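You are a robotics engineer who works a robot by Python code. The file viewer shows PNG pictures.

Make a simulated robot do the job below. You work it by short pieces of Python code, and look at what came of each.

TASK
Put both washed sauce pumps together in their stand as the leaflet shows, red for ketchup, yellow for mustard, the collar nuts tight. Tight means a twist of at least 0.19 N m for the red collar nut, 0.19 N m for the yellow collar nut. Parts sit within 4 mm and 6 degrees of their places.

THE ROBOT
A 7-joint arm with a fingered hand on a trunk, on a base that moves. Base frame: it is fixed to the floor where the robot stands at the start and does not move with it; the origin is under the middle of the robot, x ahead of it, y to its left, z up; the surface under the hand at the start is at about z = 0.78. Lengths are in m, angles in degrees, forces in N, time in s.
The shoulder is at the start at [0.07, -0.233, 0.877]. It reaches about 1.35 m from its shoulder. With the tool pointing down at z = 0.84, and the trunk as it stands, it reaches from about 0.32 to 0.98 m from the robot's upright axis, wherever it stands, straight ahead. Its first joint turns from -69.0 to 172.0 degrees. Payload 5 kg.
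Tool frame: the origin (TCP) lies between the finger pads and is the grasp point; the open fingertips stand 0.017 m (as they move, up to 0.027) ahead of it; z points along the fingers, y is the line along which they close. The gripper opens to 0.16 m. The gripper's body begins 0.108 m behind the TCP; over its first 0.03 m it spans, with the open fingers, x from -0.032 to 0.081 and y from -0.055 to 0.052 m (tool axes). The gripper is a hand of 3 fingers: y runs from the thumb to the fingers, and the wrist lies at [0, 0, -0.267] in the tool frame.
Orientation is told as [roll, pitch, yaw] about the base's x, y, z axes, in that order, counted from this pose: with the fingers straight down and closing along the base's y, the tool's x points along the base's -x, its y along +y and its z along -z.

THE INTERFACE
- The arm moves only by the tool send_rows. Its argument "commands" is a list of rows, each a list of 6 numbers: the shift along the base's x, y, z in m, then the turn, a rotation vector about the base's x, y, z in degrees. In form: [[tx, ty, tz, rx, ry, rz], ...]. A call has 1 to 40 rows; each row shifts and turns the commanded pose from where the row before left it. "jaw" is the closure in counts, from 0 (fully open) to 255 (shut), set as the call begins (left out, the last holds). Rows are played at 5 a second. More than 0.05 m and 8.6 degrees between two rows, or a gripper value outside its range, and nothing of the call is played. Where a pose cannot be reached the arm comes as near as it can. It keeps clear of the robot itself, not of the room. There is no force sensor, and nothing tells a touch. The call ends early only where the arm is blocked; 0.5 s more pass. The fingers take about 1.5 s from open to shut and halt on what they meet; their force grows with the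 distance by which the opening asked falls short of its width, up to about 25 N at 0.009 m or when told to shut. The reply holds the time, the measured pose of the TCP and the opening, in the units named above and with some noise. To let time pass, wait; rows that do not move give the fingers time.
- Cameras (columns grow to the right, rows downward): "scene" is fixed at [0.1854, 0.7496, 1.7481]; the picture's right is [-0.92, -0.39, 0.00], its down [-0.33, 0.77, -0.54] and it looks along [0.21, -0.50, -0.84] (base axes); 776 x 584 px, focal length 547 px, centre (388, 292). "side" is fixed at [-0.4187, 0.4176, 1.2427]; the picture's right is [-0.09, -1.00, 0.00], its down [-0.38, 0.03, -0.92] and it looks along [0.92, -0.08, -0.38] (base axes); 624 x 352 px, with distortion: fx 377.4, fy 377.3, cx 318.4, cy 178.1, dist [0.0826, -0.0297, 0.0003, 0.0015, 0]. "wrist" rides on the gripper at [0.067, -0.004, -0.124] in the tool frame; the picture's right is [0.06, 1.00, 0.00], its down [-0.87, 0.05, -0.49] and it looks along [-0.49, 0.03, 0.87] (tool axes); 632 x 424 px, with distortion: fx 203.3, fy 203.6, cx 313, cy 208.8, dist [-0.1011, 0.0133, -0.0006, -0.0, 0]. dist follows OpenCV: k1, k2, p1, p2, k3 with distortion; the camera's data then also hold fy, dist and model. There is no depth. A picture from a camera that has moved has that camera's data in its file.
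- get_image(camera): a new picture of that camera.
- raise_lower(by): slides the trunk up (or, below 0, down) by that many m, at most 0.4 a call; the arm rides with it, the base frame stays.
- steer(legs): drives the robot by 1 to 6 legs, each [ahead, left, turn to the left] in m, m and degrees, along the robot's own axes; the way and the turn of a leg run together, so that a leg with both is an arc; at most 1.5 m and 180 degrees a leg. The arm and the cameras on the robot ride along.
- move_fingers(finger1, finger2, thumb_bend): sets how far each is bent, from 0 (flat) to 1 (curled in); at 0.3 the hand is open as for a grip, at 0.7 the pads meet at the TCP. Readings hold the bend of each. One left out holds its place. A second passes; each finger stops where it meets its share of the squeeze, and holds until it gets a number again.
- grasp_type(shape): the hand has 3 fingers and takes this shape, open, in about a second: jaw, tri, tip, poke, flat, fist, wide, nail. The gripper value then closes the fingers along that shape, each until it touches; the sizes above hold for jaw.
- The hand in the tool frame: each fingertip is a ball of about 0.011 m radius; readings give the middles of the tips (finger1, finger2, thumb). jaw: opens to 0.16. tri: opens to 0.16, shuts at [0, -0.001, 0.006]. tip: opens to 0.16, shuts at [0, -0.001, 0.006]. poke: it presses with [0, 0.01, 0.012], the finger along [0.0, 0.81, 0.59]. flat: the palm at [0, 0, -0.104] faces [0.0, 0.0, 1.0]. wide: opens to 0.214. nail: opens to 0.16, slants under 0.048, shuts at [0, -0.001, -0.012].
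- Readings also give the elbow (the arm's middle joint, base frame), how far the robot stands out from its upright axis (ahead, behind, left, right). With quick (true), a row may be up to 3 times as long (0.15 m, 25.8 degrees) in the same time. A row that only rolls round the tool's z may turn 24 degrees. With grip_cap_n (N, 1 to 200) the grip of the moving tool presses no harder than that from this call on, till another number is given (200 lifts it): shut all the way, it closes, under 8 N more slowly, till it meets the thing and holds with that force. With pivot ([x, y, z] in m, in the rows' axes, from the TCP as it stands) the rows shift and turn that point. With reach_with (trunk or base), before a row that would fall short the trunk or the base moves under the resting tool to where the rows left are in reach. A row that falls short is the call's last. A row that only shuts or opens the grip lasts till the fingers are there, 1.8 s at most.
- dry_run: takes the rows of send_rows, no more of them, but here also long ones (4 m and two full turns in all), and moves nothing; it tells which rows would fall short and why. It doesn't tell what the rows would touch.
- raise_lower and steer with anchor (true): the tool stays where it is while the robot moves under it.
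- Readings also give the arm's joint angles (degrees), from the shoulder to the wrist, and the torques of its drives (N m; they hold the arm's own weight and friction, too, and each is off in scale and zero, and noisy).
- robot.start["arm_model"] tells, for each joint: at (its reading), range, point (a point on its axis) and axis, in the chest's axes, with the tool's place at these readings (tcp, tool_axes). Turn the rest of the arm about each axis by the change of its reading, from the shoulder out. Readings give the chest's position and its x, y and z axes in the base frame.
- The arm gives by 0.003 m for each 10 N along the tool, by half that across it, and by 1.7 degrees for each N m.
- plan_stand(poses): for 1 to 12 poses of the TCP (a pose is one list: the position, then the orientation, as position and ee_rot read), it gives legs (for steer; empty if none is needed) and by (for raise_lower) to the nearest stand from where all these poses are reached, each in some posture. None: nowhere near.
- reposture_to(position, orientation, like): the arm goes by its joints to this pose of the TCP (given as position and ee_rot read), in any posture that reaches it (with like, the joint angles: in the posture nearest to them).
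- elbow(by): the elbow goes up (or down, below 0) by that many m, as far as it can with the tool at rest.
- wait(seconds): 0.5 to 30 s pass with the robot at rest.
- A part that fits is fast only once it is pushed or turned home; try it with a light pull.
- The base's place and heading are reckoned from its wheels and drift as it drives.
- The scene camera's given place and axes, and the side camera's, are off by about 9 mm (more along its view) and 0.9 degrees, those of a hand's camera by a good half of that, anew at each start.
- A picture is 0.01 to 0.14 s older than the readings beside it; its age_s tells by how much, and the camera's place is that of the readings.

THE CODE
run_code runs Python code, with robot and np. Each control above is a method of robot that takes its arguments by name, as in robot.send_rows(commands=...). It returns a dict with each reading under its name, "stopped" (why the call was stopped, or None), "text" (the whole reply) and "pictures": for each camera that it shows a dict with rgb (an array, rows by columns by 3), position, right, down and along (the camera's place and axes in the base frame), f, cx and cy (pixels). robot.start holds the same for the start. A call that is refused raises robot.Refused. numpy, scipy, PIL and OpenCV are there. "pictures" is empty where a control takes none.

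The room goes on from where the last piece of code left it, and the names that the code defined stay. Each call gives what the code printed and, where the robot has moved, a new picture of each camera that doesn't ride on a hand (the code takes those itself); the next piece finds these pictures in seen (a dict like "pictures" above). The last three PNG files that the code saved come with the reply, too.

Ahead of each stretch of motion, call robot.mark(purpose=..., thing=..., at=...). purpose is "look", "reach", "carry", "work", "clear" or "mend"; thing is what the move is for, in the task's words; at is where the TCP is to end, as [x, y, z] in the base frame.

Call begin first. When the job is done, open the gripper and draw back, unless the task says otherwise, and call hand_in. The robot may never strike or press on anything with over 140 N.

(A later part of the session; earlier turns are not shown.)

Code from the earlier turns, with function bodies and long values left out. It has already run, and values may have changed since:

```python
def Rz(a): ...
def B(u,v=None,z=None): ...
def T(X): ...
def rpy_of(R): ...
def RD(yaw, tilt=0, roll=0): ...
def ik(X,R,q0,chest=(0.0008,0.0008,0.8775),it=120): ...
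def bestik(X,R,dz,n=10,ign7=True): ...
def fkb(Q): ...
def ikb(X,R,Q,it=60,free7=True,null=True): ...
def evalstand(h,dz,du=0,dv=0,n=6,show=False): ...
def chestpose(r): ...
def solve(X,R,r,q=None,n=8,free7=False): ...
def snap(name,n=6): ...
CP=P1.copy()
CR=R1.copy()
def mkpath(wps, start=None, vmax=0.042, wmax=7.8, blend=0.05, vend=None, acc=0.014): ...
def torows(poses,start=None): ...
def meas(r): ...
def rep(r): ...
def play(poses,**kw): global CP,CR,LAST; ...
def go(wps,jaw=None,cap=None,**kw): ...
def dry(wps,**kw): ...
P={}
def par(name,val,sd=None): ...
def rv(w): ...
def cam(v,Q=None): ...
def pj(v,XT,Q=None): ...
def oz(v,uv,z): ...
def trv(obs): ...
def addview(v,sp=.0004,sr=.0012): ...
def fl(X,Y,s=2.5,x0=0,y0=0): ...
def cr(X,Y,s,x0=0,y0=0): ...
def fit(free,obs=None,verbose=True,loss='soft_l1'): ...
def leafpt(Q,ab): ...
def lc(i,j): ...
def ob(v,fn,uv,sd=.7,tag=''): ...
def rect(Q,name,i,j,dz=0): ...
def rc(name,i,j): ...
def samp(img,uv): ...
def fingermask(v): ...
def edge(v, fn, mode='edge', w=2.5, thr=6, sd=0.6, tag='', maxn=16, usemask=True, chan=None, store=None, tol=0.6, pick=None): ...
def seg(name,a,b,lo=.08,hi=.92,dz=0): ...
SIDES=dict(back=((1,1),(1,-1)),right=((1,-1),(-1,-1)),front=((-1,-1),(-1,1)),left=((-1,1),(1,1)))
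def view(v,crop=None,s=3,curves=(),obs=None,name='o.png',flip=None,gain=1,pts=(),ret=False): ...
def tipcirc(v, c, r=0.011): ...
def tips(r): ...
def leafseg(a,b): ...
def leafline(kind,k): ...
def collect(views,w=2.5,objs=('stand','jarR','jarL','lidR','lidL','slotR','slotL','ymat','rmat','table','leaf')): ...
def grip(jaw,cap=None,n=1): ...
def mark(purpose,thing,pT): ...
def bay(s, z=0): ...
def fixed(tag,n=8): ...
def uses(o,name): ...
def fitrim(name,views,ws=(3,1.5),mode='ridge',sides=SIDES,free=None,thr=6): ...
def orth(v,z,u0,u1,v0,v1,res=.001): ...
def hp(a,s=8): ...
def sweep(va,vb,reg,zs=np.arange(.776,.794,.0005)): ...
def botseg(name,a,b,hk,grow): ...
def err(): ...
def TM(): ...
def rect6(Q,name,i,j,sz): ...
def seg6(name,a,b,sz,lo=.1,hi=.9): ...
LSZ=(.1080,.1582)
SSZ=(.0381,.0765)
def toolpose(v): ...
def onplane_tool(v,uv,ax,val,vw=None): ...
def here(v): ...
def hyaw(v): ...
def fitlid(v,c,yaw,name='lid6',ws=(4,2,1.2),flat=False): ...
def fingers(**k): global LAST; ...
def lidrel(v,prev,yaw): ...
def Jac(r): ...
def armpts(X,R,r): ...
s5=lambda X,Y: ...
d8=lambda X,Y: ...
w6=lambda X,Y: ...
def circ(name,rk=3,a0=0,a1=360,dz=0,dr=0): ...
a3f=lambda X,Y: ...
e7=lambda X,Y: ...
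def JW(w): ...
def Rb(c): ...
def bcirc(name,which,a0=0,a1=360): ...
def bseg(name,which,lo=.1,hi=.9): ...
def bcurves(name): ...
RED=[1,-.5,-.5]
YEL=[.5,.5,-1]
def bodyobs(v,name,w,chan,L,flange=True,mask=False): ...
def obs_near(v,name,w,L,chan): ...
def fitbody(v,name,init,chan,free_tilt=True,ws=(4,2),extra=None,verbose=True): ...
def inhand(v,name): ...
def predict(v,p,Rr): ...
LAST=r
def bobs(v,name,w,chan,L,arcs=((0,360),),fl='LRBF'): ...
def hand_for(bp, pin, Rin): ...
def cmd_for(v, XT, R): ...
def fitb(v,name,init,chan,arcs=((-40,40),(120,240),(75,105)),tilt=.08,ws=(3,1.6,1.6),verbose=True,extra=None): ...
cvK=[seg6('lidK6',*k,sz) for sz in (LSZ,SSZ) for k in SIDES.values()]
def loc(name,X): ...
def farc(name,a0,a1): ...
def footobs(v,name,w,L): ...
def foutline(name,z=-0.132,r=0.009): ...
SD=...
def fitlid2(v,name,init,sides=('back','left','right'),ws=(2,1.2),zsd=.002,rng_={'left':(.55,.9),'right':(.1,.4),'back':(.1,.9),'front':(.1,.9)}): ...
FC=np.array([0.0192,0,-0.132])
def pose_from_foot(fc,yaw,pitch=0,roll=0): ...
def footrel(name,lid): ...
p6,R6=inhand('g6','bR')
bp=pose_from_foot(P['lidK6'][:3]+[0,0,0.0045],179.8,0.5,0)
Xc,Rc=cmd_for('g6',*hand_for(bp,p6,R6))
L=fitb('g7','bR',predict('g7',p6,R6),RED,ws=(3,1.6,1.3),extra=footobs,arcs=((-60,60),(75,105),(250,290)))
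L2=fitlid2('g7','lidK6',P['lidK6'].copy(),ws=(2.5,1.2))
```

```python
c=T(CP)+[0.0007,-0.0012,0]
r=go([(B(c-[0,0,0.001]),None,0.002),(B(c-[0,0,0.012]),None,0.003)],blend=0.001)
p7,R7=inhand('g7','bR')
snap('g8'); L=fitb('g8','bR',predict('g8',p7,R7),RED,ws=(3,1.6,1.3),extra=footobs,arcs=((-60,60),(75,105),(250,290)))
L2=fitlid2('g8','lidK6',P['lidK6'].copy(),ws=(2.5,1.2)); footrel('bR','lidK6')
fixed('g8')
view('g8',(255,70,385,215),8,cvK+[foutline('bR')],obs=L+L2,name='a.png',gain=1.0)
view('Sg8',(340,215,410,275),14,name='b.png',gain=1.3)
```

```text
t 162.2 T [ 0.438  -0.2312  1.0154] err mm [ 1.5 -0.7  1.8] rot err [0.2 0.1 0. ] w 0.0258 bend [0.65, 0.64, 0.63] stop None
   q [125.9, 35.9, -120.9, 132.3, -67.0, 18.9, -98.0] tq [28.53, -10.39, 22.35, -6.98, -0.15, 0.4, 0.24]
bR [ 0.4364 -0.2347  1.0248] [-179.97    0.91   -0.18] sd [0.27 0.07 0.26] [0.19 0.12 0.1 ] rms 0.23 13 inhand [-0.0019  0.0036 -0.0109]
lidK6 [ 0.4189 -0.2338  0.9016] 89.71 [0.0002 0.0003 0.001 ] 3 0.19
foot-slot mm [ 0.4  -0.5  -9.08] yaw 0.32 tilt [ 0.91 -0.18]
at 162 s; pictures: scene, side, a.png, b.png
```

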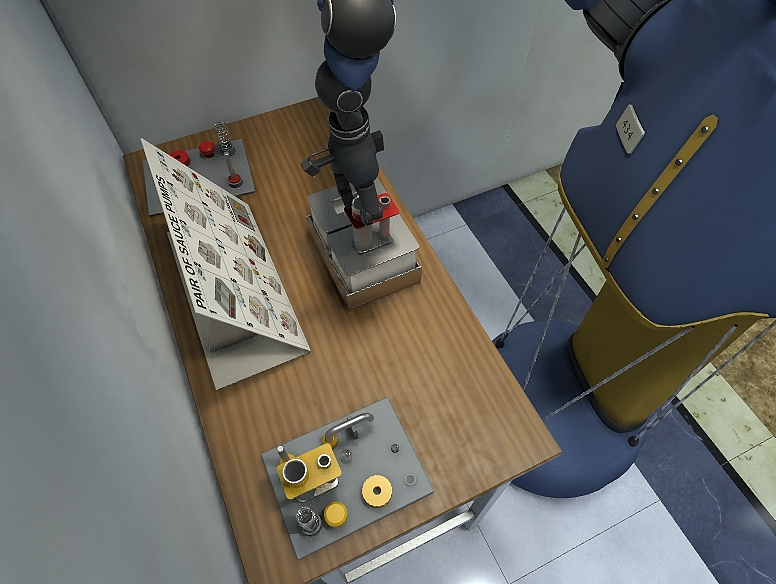

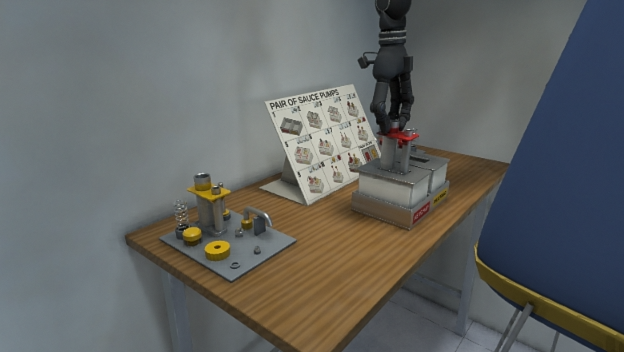

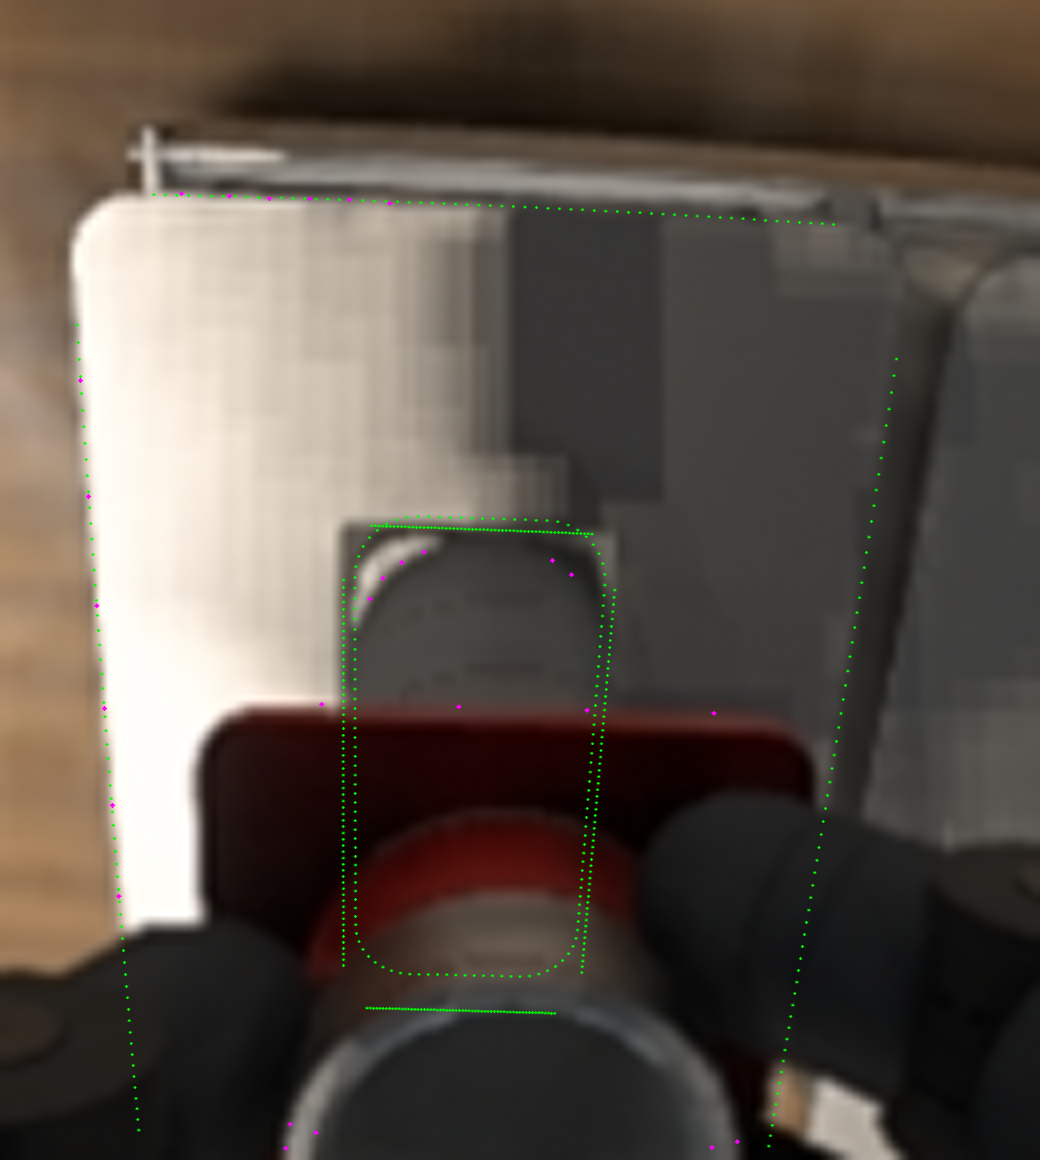

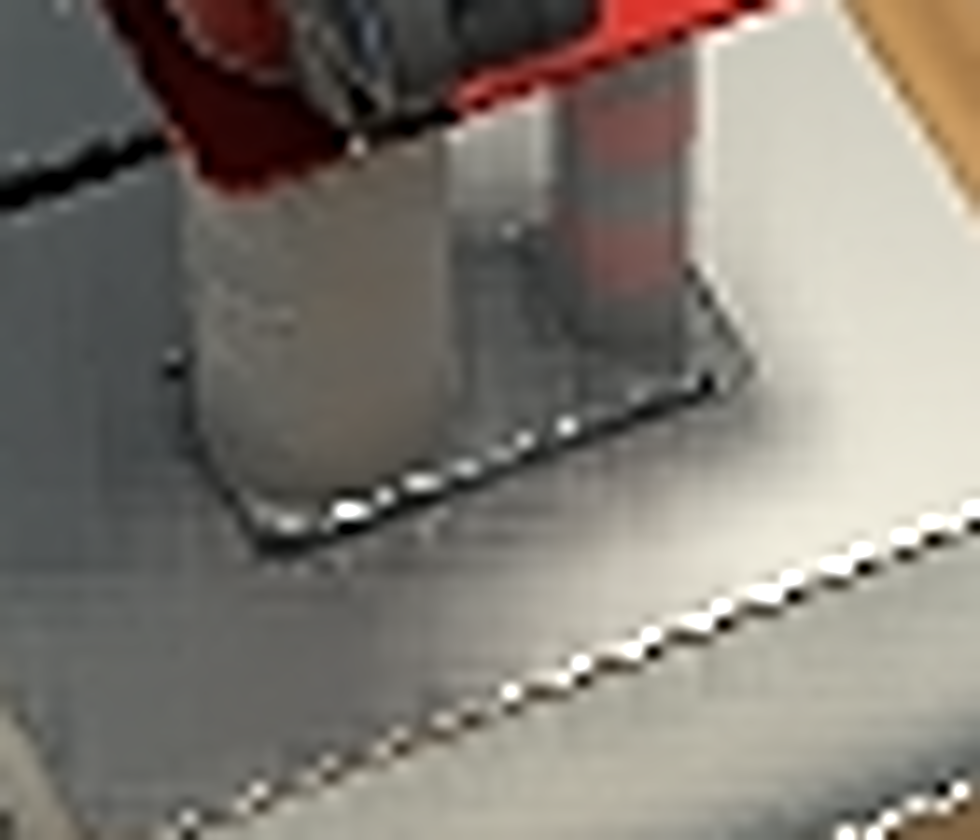

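```python
p8,R8=inhand('g8','bR')
def seat_pose(lid,dz):
    ly=np.degrees(P[lid][3])-90; n=P[lid][:3]+Rz(ly)@np.array([0.0192,0,0.0338+dz]); return np.r_[n,np.radians([180+ly,0,0])]
X1,R1=cmd_for('g8',*hand_for(seat_pose('lidK6',0.02),p8,R8)); X2,R2_=cmd_for('g8',*hand_for(seat_pose('lidK6',0.0005),p8,R8)); print(T(X1)-T(CP),T(X2)-T(CP))
r=go([(X1,R1,0.014),(X2,R2_,0.005)],blend=0.004)
snap('g9'); L=fitb('g9','bR',predict('g9',p8,R8),RED,ws=(3,1.6,1.3),arcs=((-60,60),(75,105),(250,290)))
L2=fitlid2('g9','lidK6',P['lidK6'].copy(),ws=(3,1.2)); print((P['bR']-seat_pose('lidK6',0)).round(4))
fixed('g9')
view('g9',(200,60,440,290),5,cvK+bcurves('bR'),obs=L+L2,name='a.png',gain=1.0)
view('Dg9',(350,125,450,205),10,name='b.png',gain=1.5)
```

```text
[ 0.0015  0.0008 -0.0694] [ 0.0015  0.0008 -0.0889]
t 164.6 T [ 0.4401 -0.2323  0.9255] err mm [ 2.1 -2.5  0.9] rot err [ 0.1 -0.3 -0.1] w 0.0254 bend [0.65, 0.64, 0.63] stop None
   q [118.0, 34.0, -125.0, 130.8, -63.8, 9.7, -97.9] tq [30.09, -6.83, 21.87, -2.83, -0.21, 0.44, 0.23]
bR [ 0.4375 -0.234   0.9356] [179.61   0.25  -0.24] sd [0.35 0.07 0.38] [0.29 0.19 0.44] rms 0.12 10 inhand [-0.0022  0.0037 -0.0104]
lidK6 [ 0.4186 -0.233   0.9018] 89.75 [0.0001 0.0002 0.0003] 3 0.15
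[-0.0003 -0.0009  0.     -0.0024  0.0044 -0.0043]
at 165 s; pictures: scene, side, a.png, b.png
```

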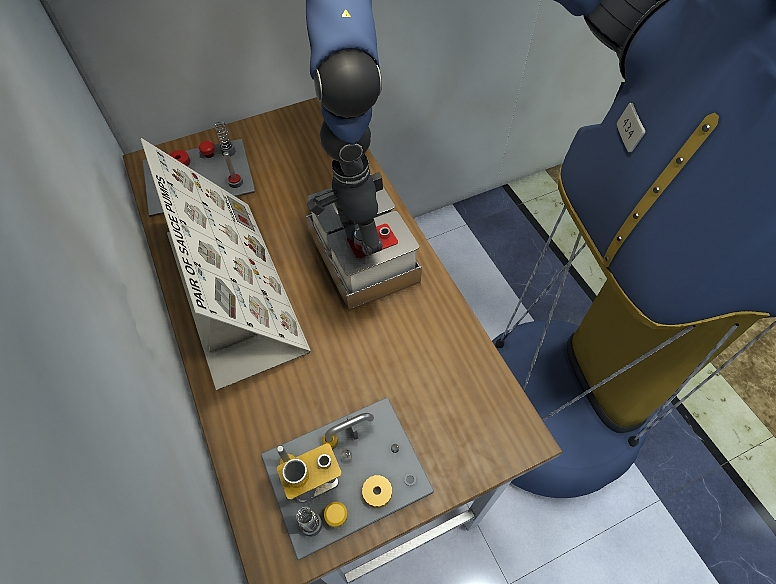

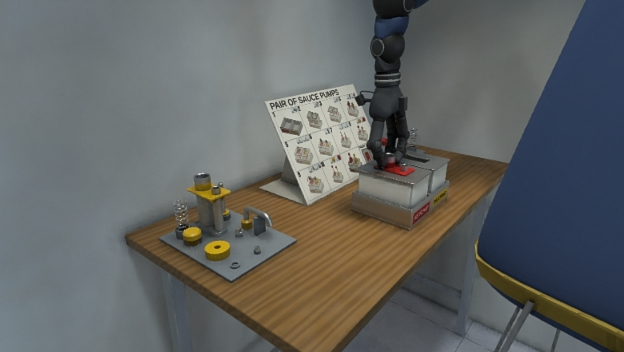

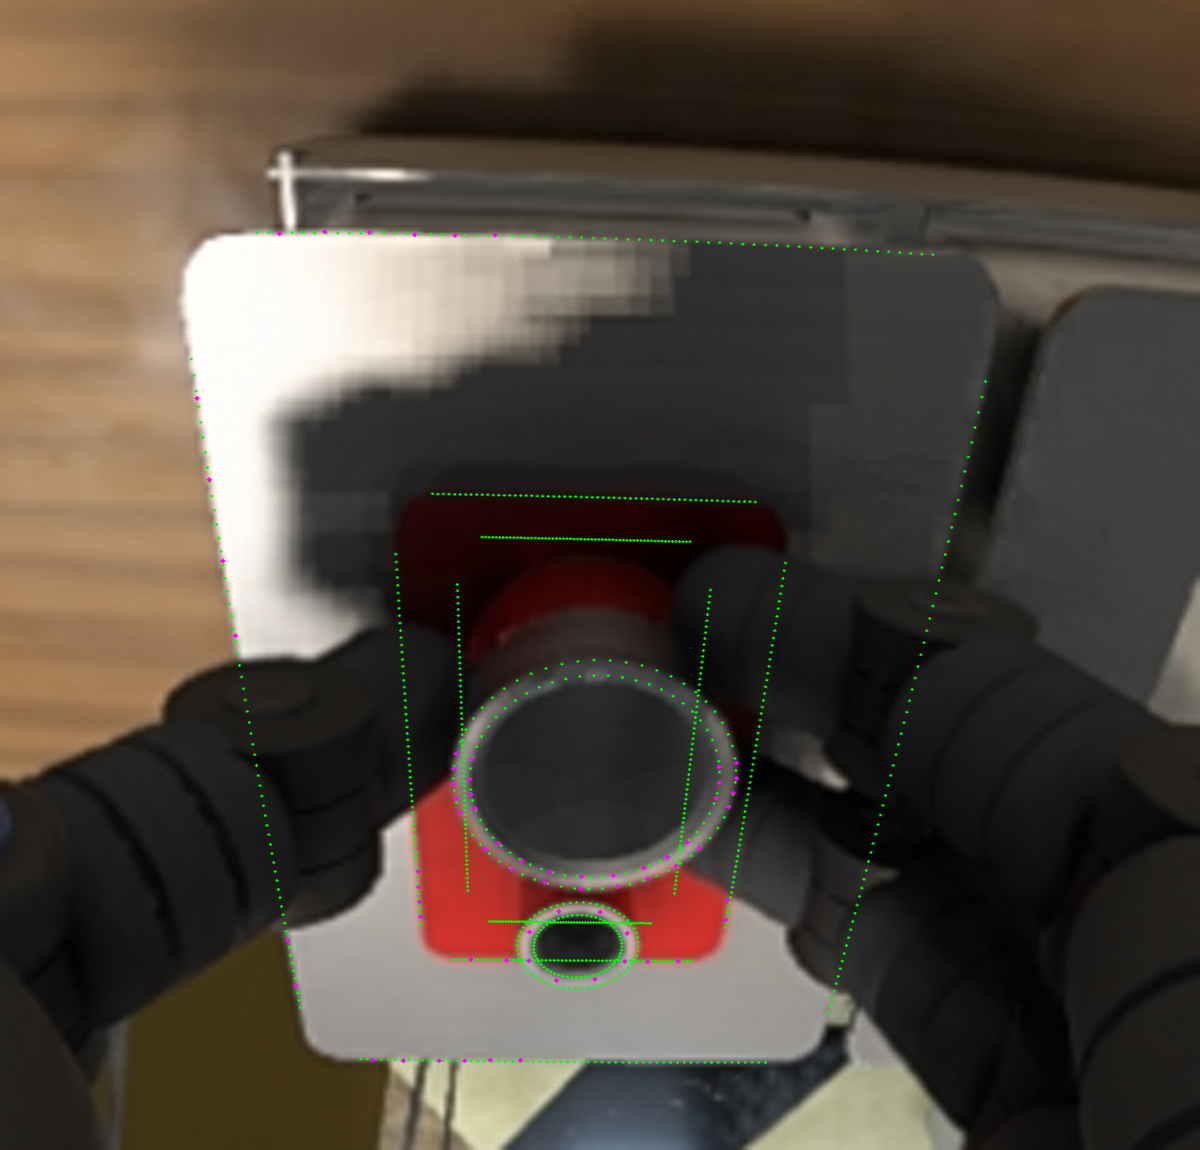

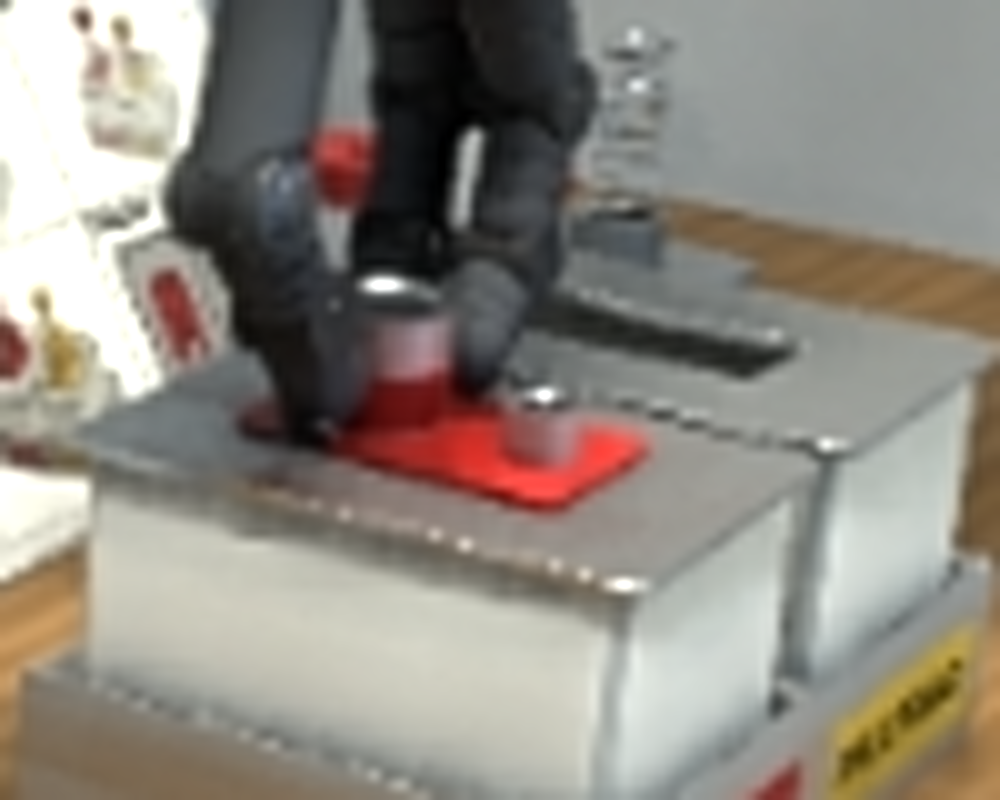

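```python
print(P['bY'] if 'bY' in P else [k for k in P if k[0]=='b'])
c0=T(CP); Yt=np.array([0.7133,0.123+0.0035,0.957])
wps=[(B(c0+[0,0,0.06]),None,0.03),(B([0.56,-0.02,1.01]),RD(179.3)),(B([Yt[0],Yt[1],1.0]),RD(179.3)),(B(Yt),RD(179.3),0.025)]
dry(wps)
mark('clear','red pump body',c0+[0,0,0.06])
r=play([(CP,CR)]*2,jaw=JW(0.07))
mark('reach','yellow pump body',[Yt[0],Yt[1],0.9115])
r=go(wps,blend=[0.03,0.08,0.03])
snap('h0')
par('bY',[0.7133,0.123,0.9217,np.radians(179.3),0,0],[.01]*3+[.1,1e-4,1e-4])
L=fitb('h0','bY',P['bY'].copy(),YEL,tilt=1e-4,ws=(4,1.6,1.3),arcs=((-80,80),(100,260)))
view('h0',(200,60,440,290),5,bcurves('bY'),obs=L,name='a.png',gain=1.0)
```

```text
['bdim', 'bR']
16 rows: every row is in reach
fingertips at the last pose, as now bent (base frame): [[0.416, 0.607, 0.952], [0.396, 0.585, 0.952], [0.372, 0.628, 0.954]]
t 166.1 T [ 0.4401 -0.2326  0.9257] err mm [ 2.  -2.8  1.1] rot err [ 0.1 -0.3 -0.1] w 0.0689 bend [0.53, 0.53, 0.53] stop None
   q [117.9, 34.1, -125.1, 130.8, -63.8, 9.7, -98.1] tq [28.93, -7.64, 20.7, -2.73, -0.15, 0.39, 0.21]
t 170.2 T [0.7135 0.1253 0.9579] err mm [ 0.2 -1.2  0.9] rot err [ 0.2  0.4 -0.3] w 0.0688 bend [0.53, 0.53, 0.53] stop None
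   q [112.6, -6.3, -117.6, 82.9, -62.5, 25.9, -100.0] tq [36.93, 13.95, 22.26, -10.1, 0.05, 0.2, 0.29]
bY [0.7132 0.1223 0.9207] [179.46  -0.    -0.  ] sd [0.18 0.08 0.41] [0.23 0.01 0.01] rms 0.16 10 inhand [0.001  0.0038 0.0364]
at 170 s; pictures: scene, side, a.png
```

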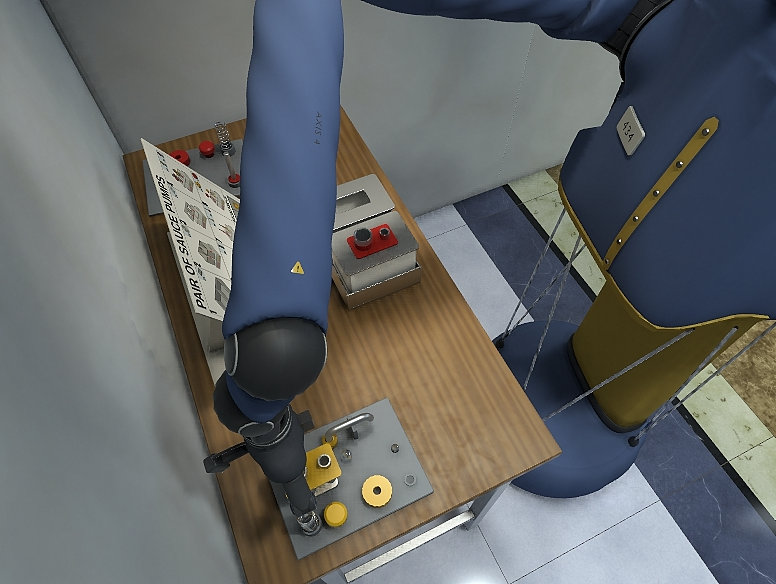

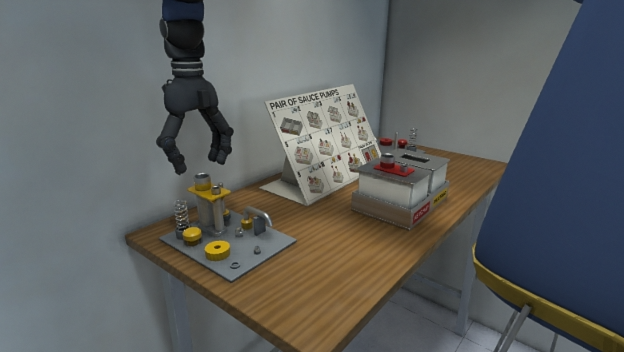

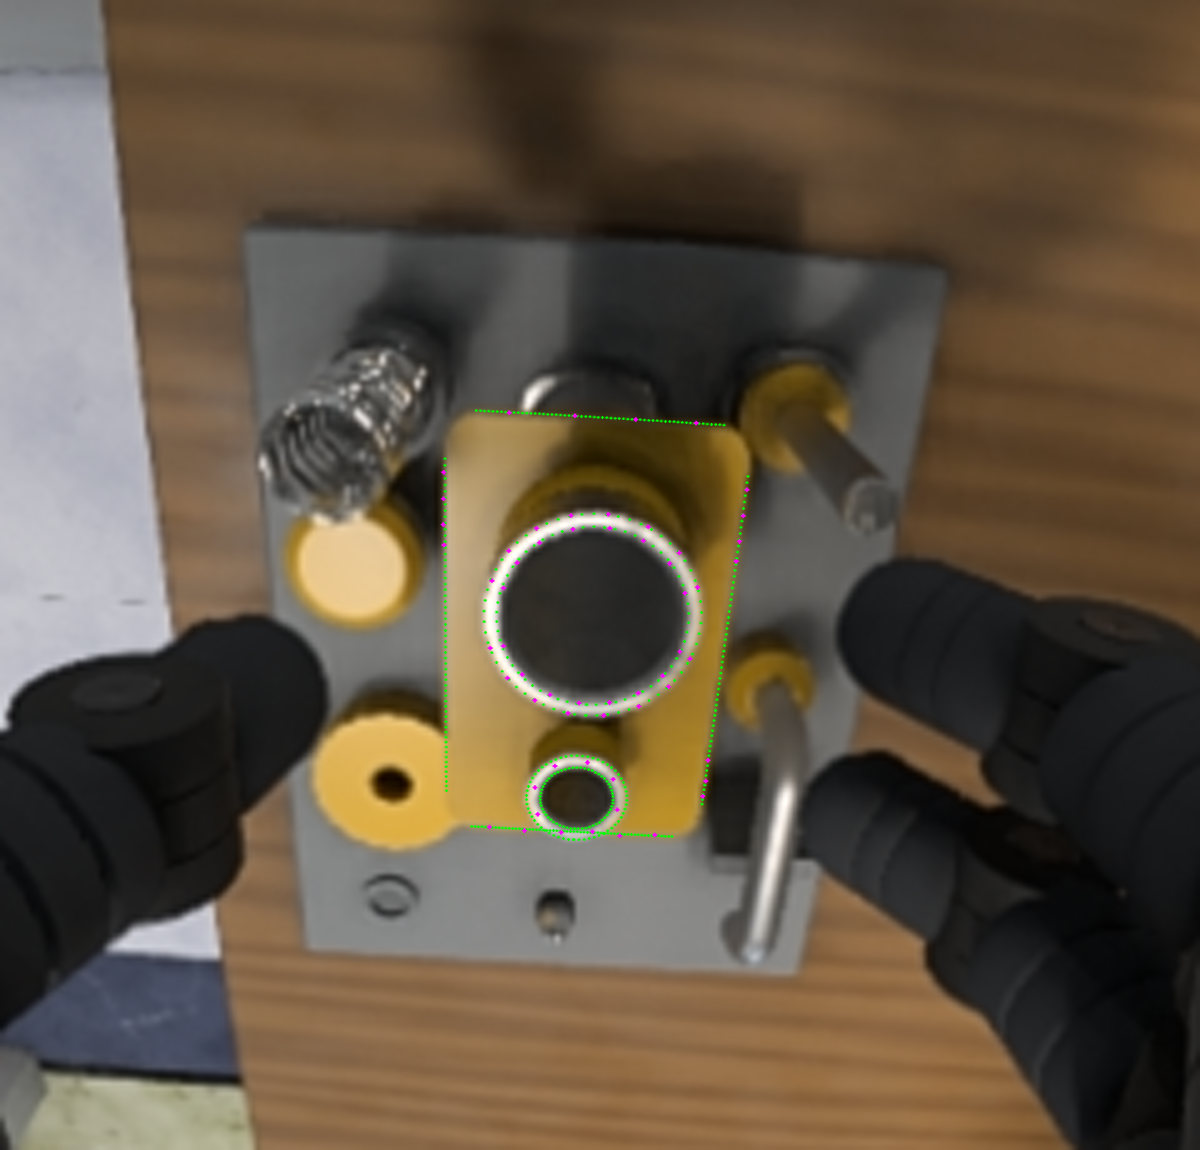

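```python
bp=P['bY'].copy()
tgt=bp[:3]+Rz(179.4)@np.array([-0.0005,-0.0033,-0.0100])
Xc,Rc=cmd_for('h0',tgt,RD(179.4)); print(T(Xc)-T(CP))
r=go([(Xc,Rc,0.02)],jaw=JW(0.05))
snap('h1'); L=fitb('h1','bY',bp,YEL,tilt=1e-4,ws=(4,1.6,1.3),arcs=((-80,80),(100,260)))
pin,Rin=inhand('h1','bY')
if abs(pin[0])<0.003 and abs(pin[1]-0.0033)<0.0022 and -0.0135<pin[2]<-0.007:
    r=grip(255,200)
    if LAST['grip_width']>0.029: r=grip(255,n=2)
    snap('h2'); L=fitb('h2','bY',P['bY'].copy(),YEL,ws=(3,1.6,1.3),extra=footobs)
    view('h2',(200,60,440,290),5,bcurves('bY'),obs=L,name='a.png',gain=1.0)
else: view('h1',(200,60,440,290),5,bcurves('bY'),obs=L,name='a.png',gain=1.0)
```

```text
[ 0.0012 -0.0004 -0.0464]
t 171.3 T [0.7145 0.1238 0.9109] err mm [-0.1 -2.3  0.3] rot err [-0.   0.1 -0.2] w 0.0477 bend [0.58, 0.58, 0.58] stop None
   q [109.6, -6.9, -119.3, 82.7, -61.0, 22.6, -100.0] tq [37.15, 11.72, 22.02, -9.03, 0.09, 0.22, 0.25]
bY [0.7132 0.1212 0.9216] [179.35   0.    -0.  ] sd [0.16 0.07 0.25] [0.17 0.01 0.01] rms 0.22 11 inhand [-0.0003  0.0025 -0.0108]
t 172.8 T [0.7151 0.1256 0.9115] err mm [ 0.6 -0.5  0.9] rot err [-0.   0.1 -0.2] w 0.0275 bend [0.64, 0.64, 0.63] stop None
   q [109.6, -6.9, -119.3, 82.7, -60.9, 22.5, -100.0] tq [38.11, 10.88, 22.48, -10.05, -0.08, 0.28, 0.25]
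   tips [[0.0154, 0.0216, 0.0064], [-0.0148, 0.0232, 0.0055], [-0.0006, -0.0252, 0.0042]]
bY [0.7133 0.1215 0.9224] [179.29   0.01  -0.38] sd [0.13 0.08 0.21] [0.16 0.08 0.1 ] rms 0.16 14 inhand [-0.0003  0.0033 -0.0115]
at 173 s; pictures: scene, side, a.png
```

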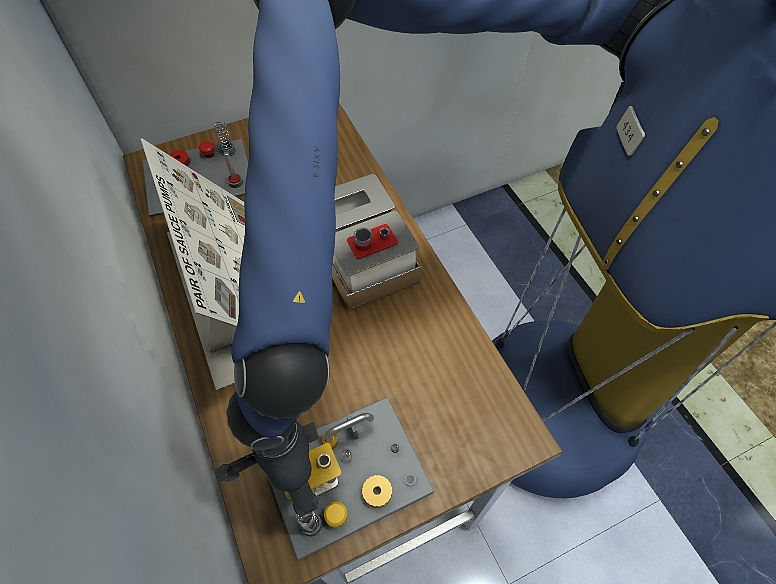

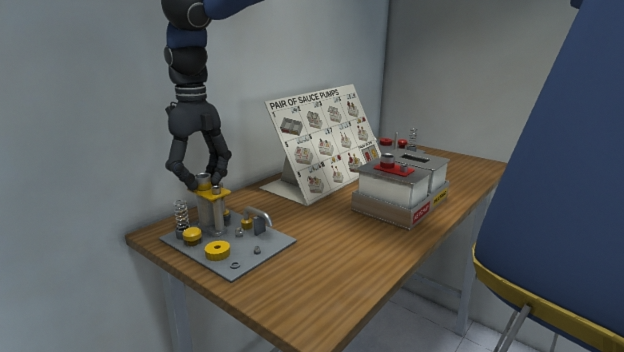

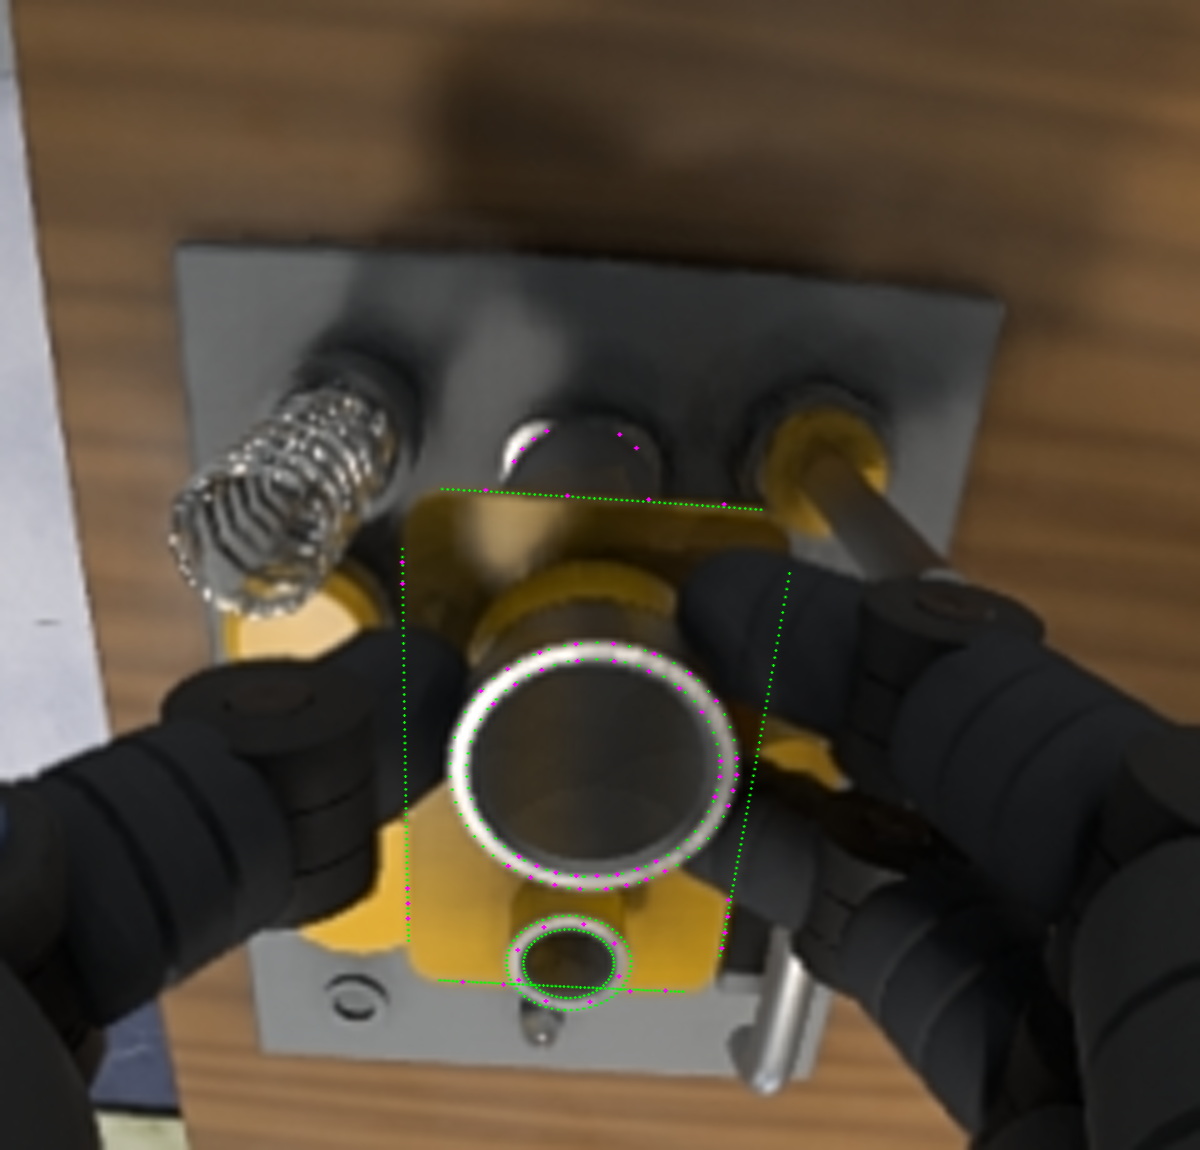

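```python
bp=pose_from_foot([0.4140,-0.3478,0.902+0.007],179.0,0.3,0)
XT,R=hand_for(bp,p7,R7); XT=XT-[0.0015,-0.0005,0.002]; print(XT,rpy_of(R))
c0=T(CP); mark('carry','yellow pump body',[XT[0],XT[1],0.925])
wps=[(B([c0[0],c0[1],1.04]),None,0.03),(B([0.52,-0.06,1.085]),R),(B([XT[0],XT[1],1.085]),R),(B(XT),R,0.015)]
r=go(wps,blend=[0.03,0.1,0.03],acc=0.01)
snap('h3'); L=fitb('h3','bY',predict('h3',p7,R7),YEL,ws=(3,1.6,1.3),extra=footobs,arcs=((-60,60),(75,105),(250,290)))
L2=fitlid2('h3','lidY6',P['lidY'].copy(),ws=(2.5,1.2)); footrel('bY','lidY6')
cvY=[seg6('lidY6',*k,sz) for sz in (LSZ,SSZ) for k in SIDES.values()]
fixed('h3')
view('h3',(255,75,385,215),8,cvY+[foutline('bY')],obs=L+L2,name='a.png',gain=1.3)
view('Sh3',(315,170,385,230),14,[foutline('bY')],name='b.png',gain=1.3)
```

```text
[ 0.4323 -0.3444  1.028 ] [   1.5031   -4.3544 -135.2526]
t 178.4 T [ 0.433  -0.3466  1.029 ] err mm [ 0.7 -2.2  1. ] rot err [-0.1  0.1 -0.1] w 0.0281 bend [0.64, 0.64, 0.63] stop None
   q [129.5, 47.3, -125.3, 130.0, -73.5, 20.1, -111.8] tq [26.14, -18.7, 23.14, -7.35, -0.27, 0.42, 0.23]
bY [ 0.4321 -0.35    1.04  ] [176.94  -1.61  -0.11] sd [0.24 0.07 0.24] [0.18 0.11 0.09] rms 0.2 13 inhand [-0.0005  0.0038 -0.0116]
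lidY6 [ 0.4154 -0.3483  0.9021] 89.11 [0.0002 0.0005 0.002 ] 2 0.11
foot-slot mm [-6.11 -0.36  6.48] yaw -2.17 tilt [-1.61 -0.11]
at 178 s; pictures: scene, side, a.png, b.png
```

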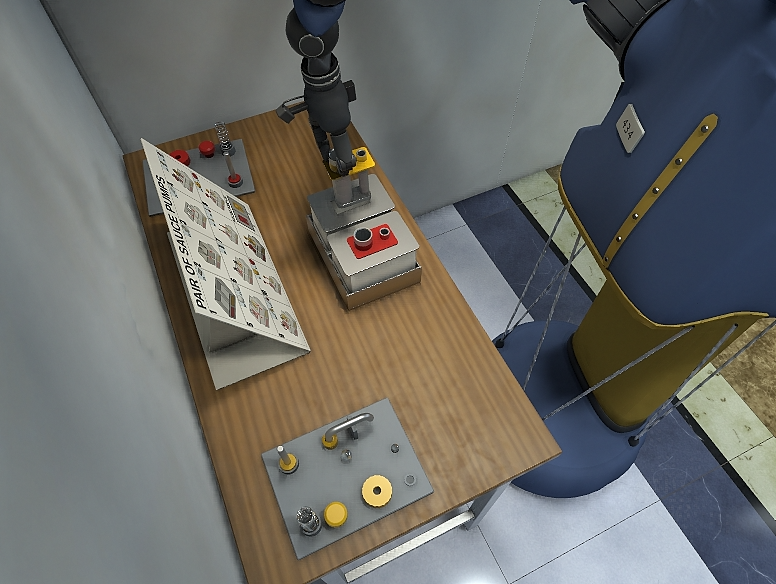

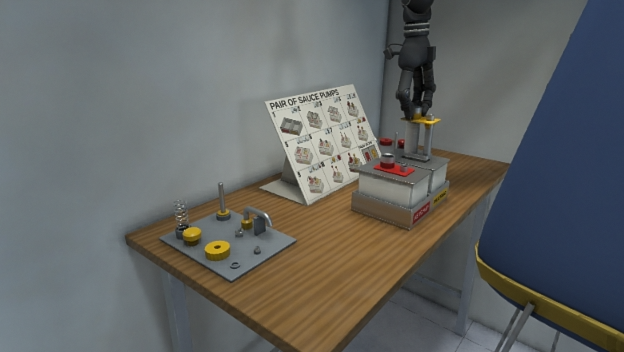

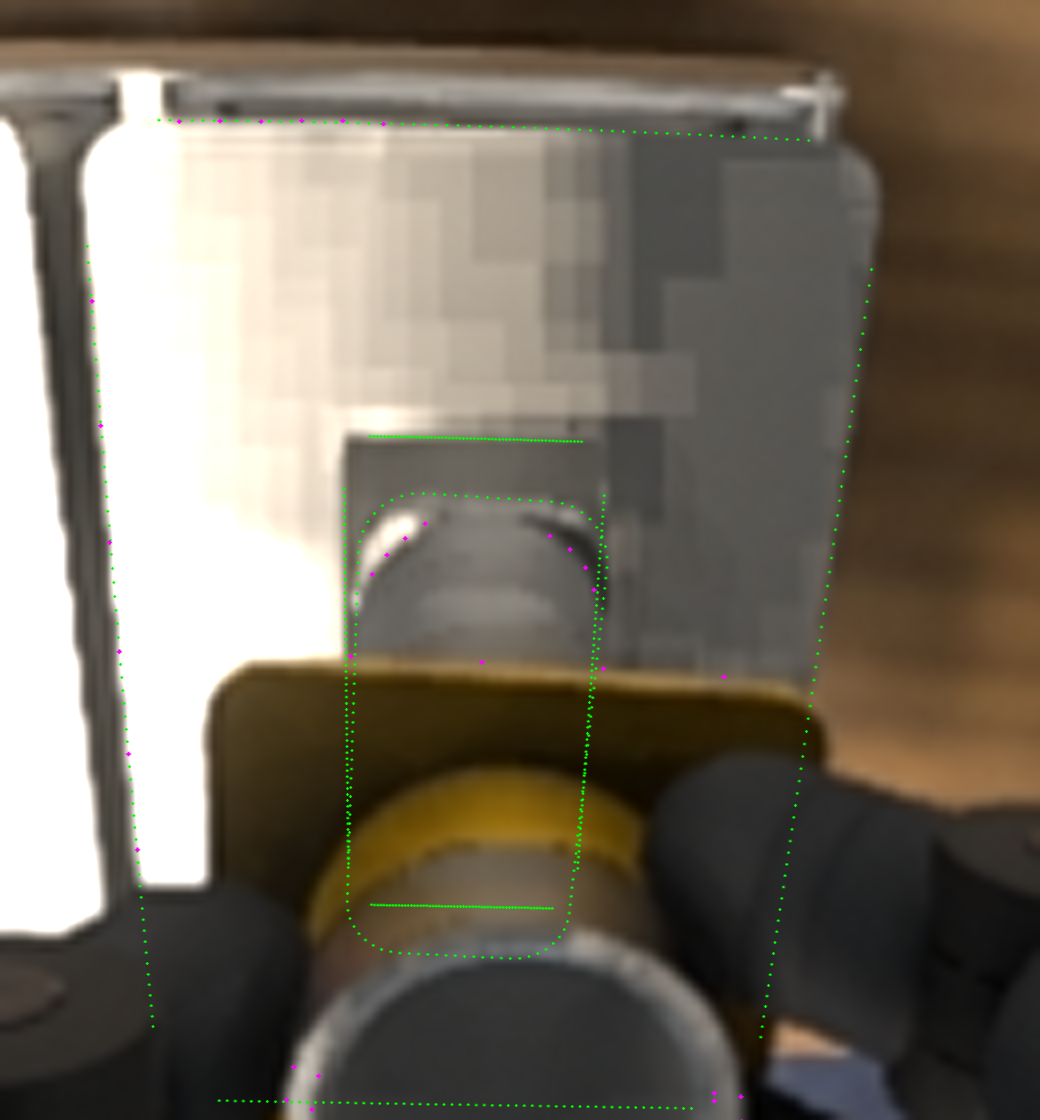

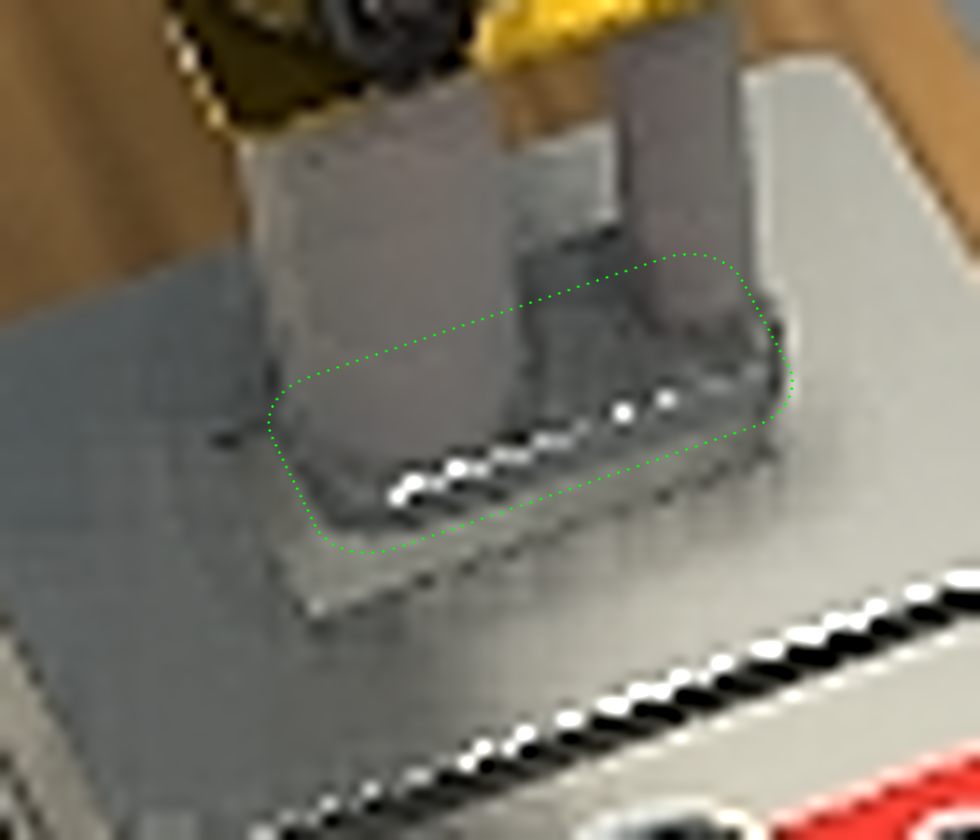

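```python
ph,Rh=inhand('h3','bY')
bp=pose_from_foot(P['lidY6'][:3]+[0,0,0.003],179.1,0.3,0)
Xc,Rc=cmd_for('h3',*hand_for(bp,ph,Rh)); print(T(Xc)-T(CP))
r=go([(Xc,Rc,0.004)],wmax=1.5)
snap('h4'); L=fitb('h4','bY',predict('h4',ph,Rh),YEL,ws=(3,1.6,1.3),extra=footobs,arcs=((-60,60),(75,105),(250,290)))
L2=fitlid2('h4','lidY6',P['lidY6'].copy(),ws=(2.5,1.2)); d=footrel('bY','lidY6')
view('h4',(255,75,385,215),8,cvY+[foutline('bY')],obs=L+L2,name='a.png',gain=1.3)
```

```text
[ 0.002   0.0014 -0.0028]
t 179.6 T [ 0.4354 -0.3443  1.0264] err mm [ 1.1 -1.3  1.2] rot err [0.1 0.2 0.1] w 0.0281 bend [0.64, 0.64, 0.63] stop None
   q [129.3, 47.7, -125.0, 131.0, -72.8, 17.9, -113.1] tq [26.77, -18.94, 23.62, -7.26, -0.12, 0.42, 0.26]
bY [ 0.4358 -0.3474  1.0375] [179.27   0.16  -0.18] sd [0.23 0.07 0.25] [0.17 0.11 0.09] rms 0.19 13 inhand [-0.0004  0.0038 -0.0117]
lidY6 [ 0.4162 -0.348   0.9021] 89.19 [0.0002 0.0004 0.002 ] 2 0.07
foot-slot mm [0.72 1.3  3.33] yaw 0.08 tilt [ 0.16 -0.18]
at 180 s; pictures: scene, side, a.png
```

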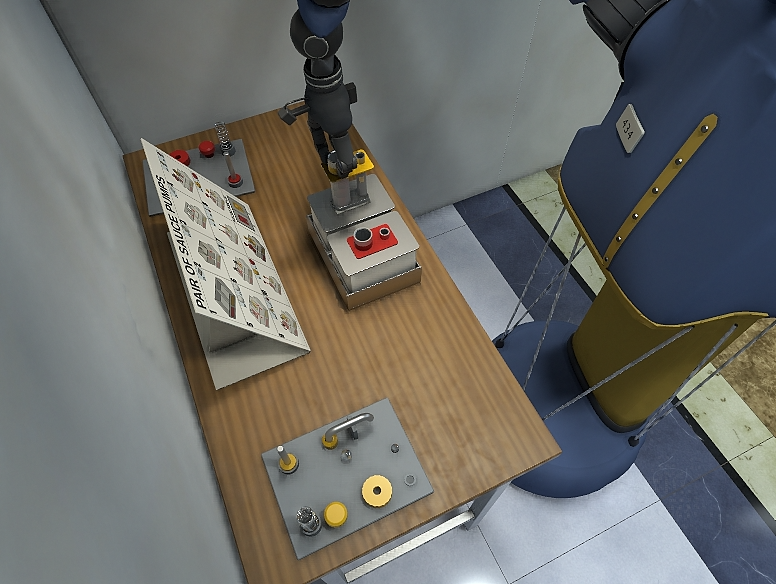

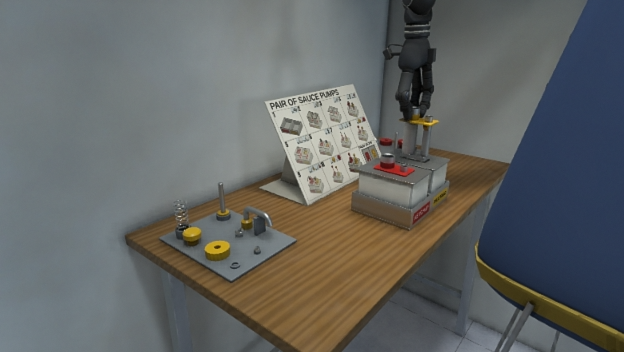

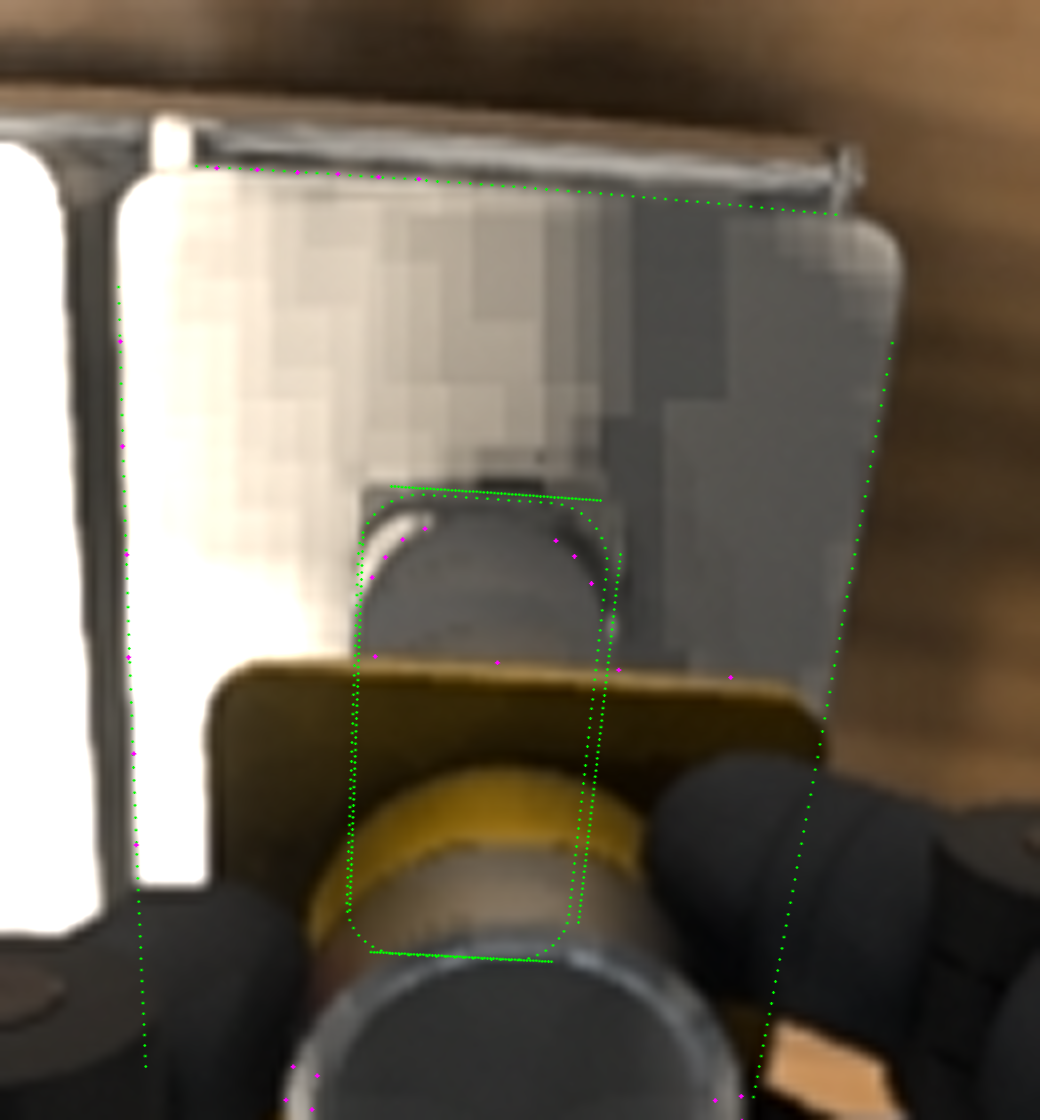

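```python
c=T(CP)+[-0.0005,-0.0009,0]
r=go([(B(c-[0,0,0.001]),None,0.002),(B(c-[0,0,0.012]),None,0.003)],blend=0.001)
ph,Rh=inhand('h4','bY')
snap('h5'); L=fitb('h5','bY',predict('h5',ph,Rh),YEL,ws=(3,1.6,1.3),extra=footobs,arcs=((-60,60),(75,105),(250,290)))
L2=fitlid2('h5','lidY6',P['lidY6'].copy(),ws=(2.5,1.2)); d=footrel('bY','lidY6')
view('h5',(255,70,385,215),8,cvY+[foutline('bY')],obs=L+L2,name='a.png',gain=1.3)
if d[2]<-0.006 and np.linalg.norm(inhand('h5','bY')[0]-ph)<0.001 and err()[2]<0.003:
    ph,Rh=inhand('h5','bY')
    X1,R1=cmd_for('h5',*hand_for(seat_pose('lidY6',0.02),ph,Rh)); X2,R2_=cmd_for('h5',*hand_for(seat_pose('lidY6',0.0005),ph,Rh)); X1=X1+B([0,0.0005,0]); X2=X2+B([0,0.0005,0]); print(T(X1)-T(CP),T(X2)-T(CP))
    r=go([(X1,R1,0.014),(X2,R2_,0.005)],blend=0.004)
    snap('h6'); L=fitb('h6','bY',predict('h6',ph,Rh),YEL,ws=(3,1.6,1.3),arcs=((-60,60),(75,105),(250,290)))
    L2=fitlid2('h6','lidY6',P['lidY6'].copy(),ws=(3,1.2)); print((P['bY']-seat_pose('lidY6',0)).round(4))
    fixed('h6')
    view('h6',(120,60,440,290),4,cvY+bcurves('bY')+bcurves('bR'),obs=L+L2,name='b.png',gain=1.0)
    view('Dh6',(350,115,460,205),10,name='c.png',gain=1.5)
```

```text
t 180.8 T [ 0.4345 -0.3443  1.0142] err mm [ 0.7 -0.5  1. ] rot err [ 0.1  0.2 -0. ] w 0.0281 bend [0.64, 0.64, 0.63] stop None
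   q [128.2, 47.7, -125.2, 131.1, -72.4, 16.7, -112.9] tq [26.18, -19.36, 23.04, -6.57, -0.05, 0.36, 0.18]
bY [ 0.4342 -0.3478  1.0265] [179.2    0.04   0.05] sd [0.23 0.07 0.24] [0.17 0.11 0.08] rms 0.19 13 inhand [-0.0004  0.0037 -0.0117]
lidY6 [ 0.4151 -0.3486  0.9025] 89.21 [0.0002 0.0003 0.0009] 3 0.22
foot-slot mm [-0.08  0.95 -8.1 ] yaw -0.02 tilt [0.04 0.05]
[ 0.0002 -0.0006 -0.0701] [ 0.0002 -0.0006 -0.0896]
t 183.0 T [ 0.436  -0.3441  0.9241] err mm [2.1 0.3 0.5] rot err [ 0.2  0.  -0. ] w 0.0281 bend [0.64, 0.64, 0.63] stop None
   q [119.9, 47.0, -128.4, 130.3, -68.0, 6.9, -113.0] tq [28.28, -15.59, 23.56, -2.35, -0.22, 0.3, 0.23]
bY [ 0.4346 -0.3485  0.9352] [179.18  -0.15   0.22] sd [0.22 0.07 0.28] [0.25 0.19 0.39] rms 0.15 11 inhand [-0.001   0.0038 -0.011 ]
lidY6 [ 0.4164 -0.3487  0.9028] 89.28 [0.0001 0.0002 0.0003] 3 0.13
[-0.0009  0.0005 -0.0014 -0.0016 -0.0026  0.0039]
at 183 s; pictures: scene, side, a.png, b.png, c.png
```

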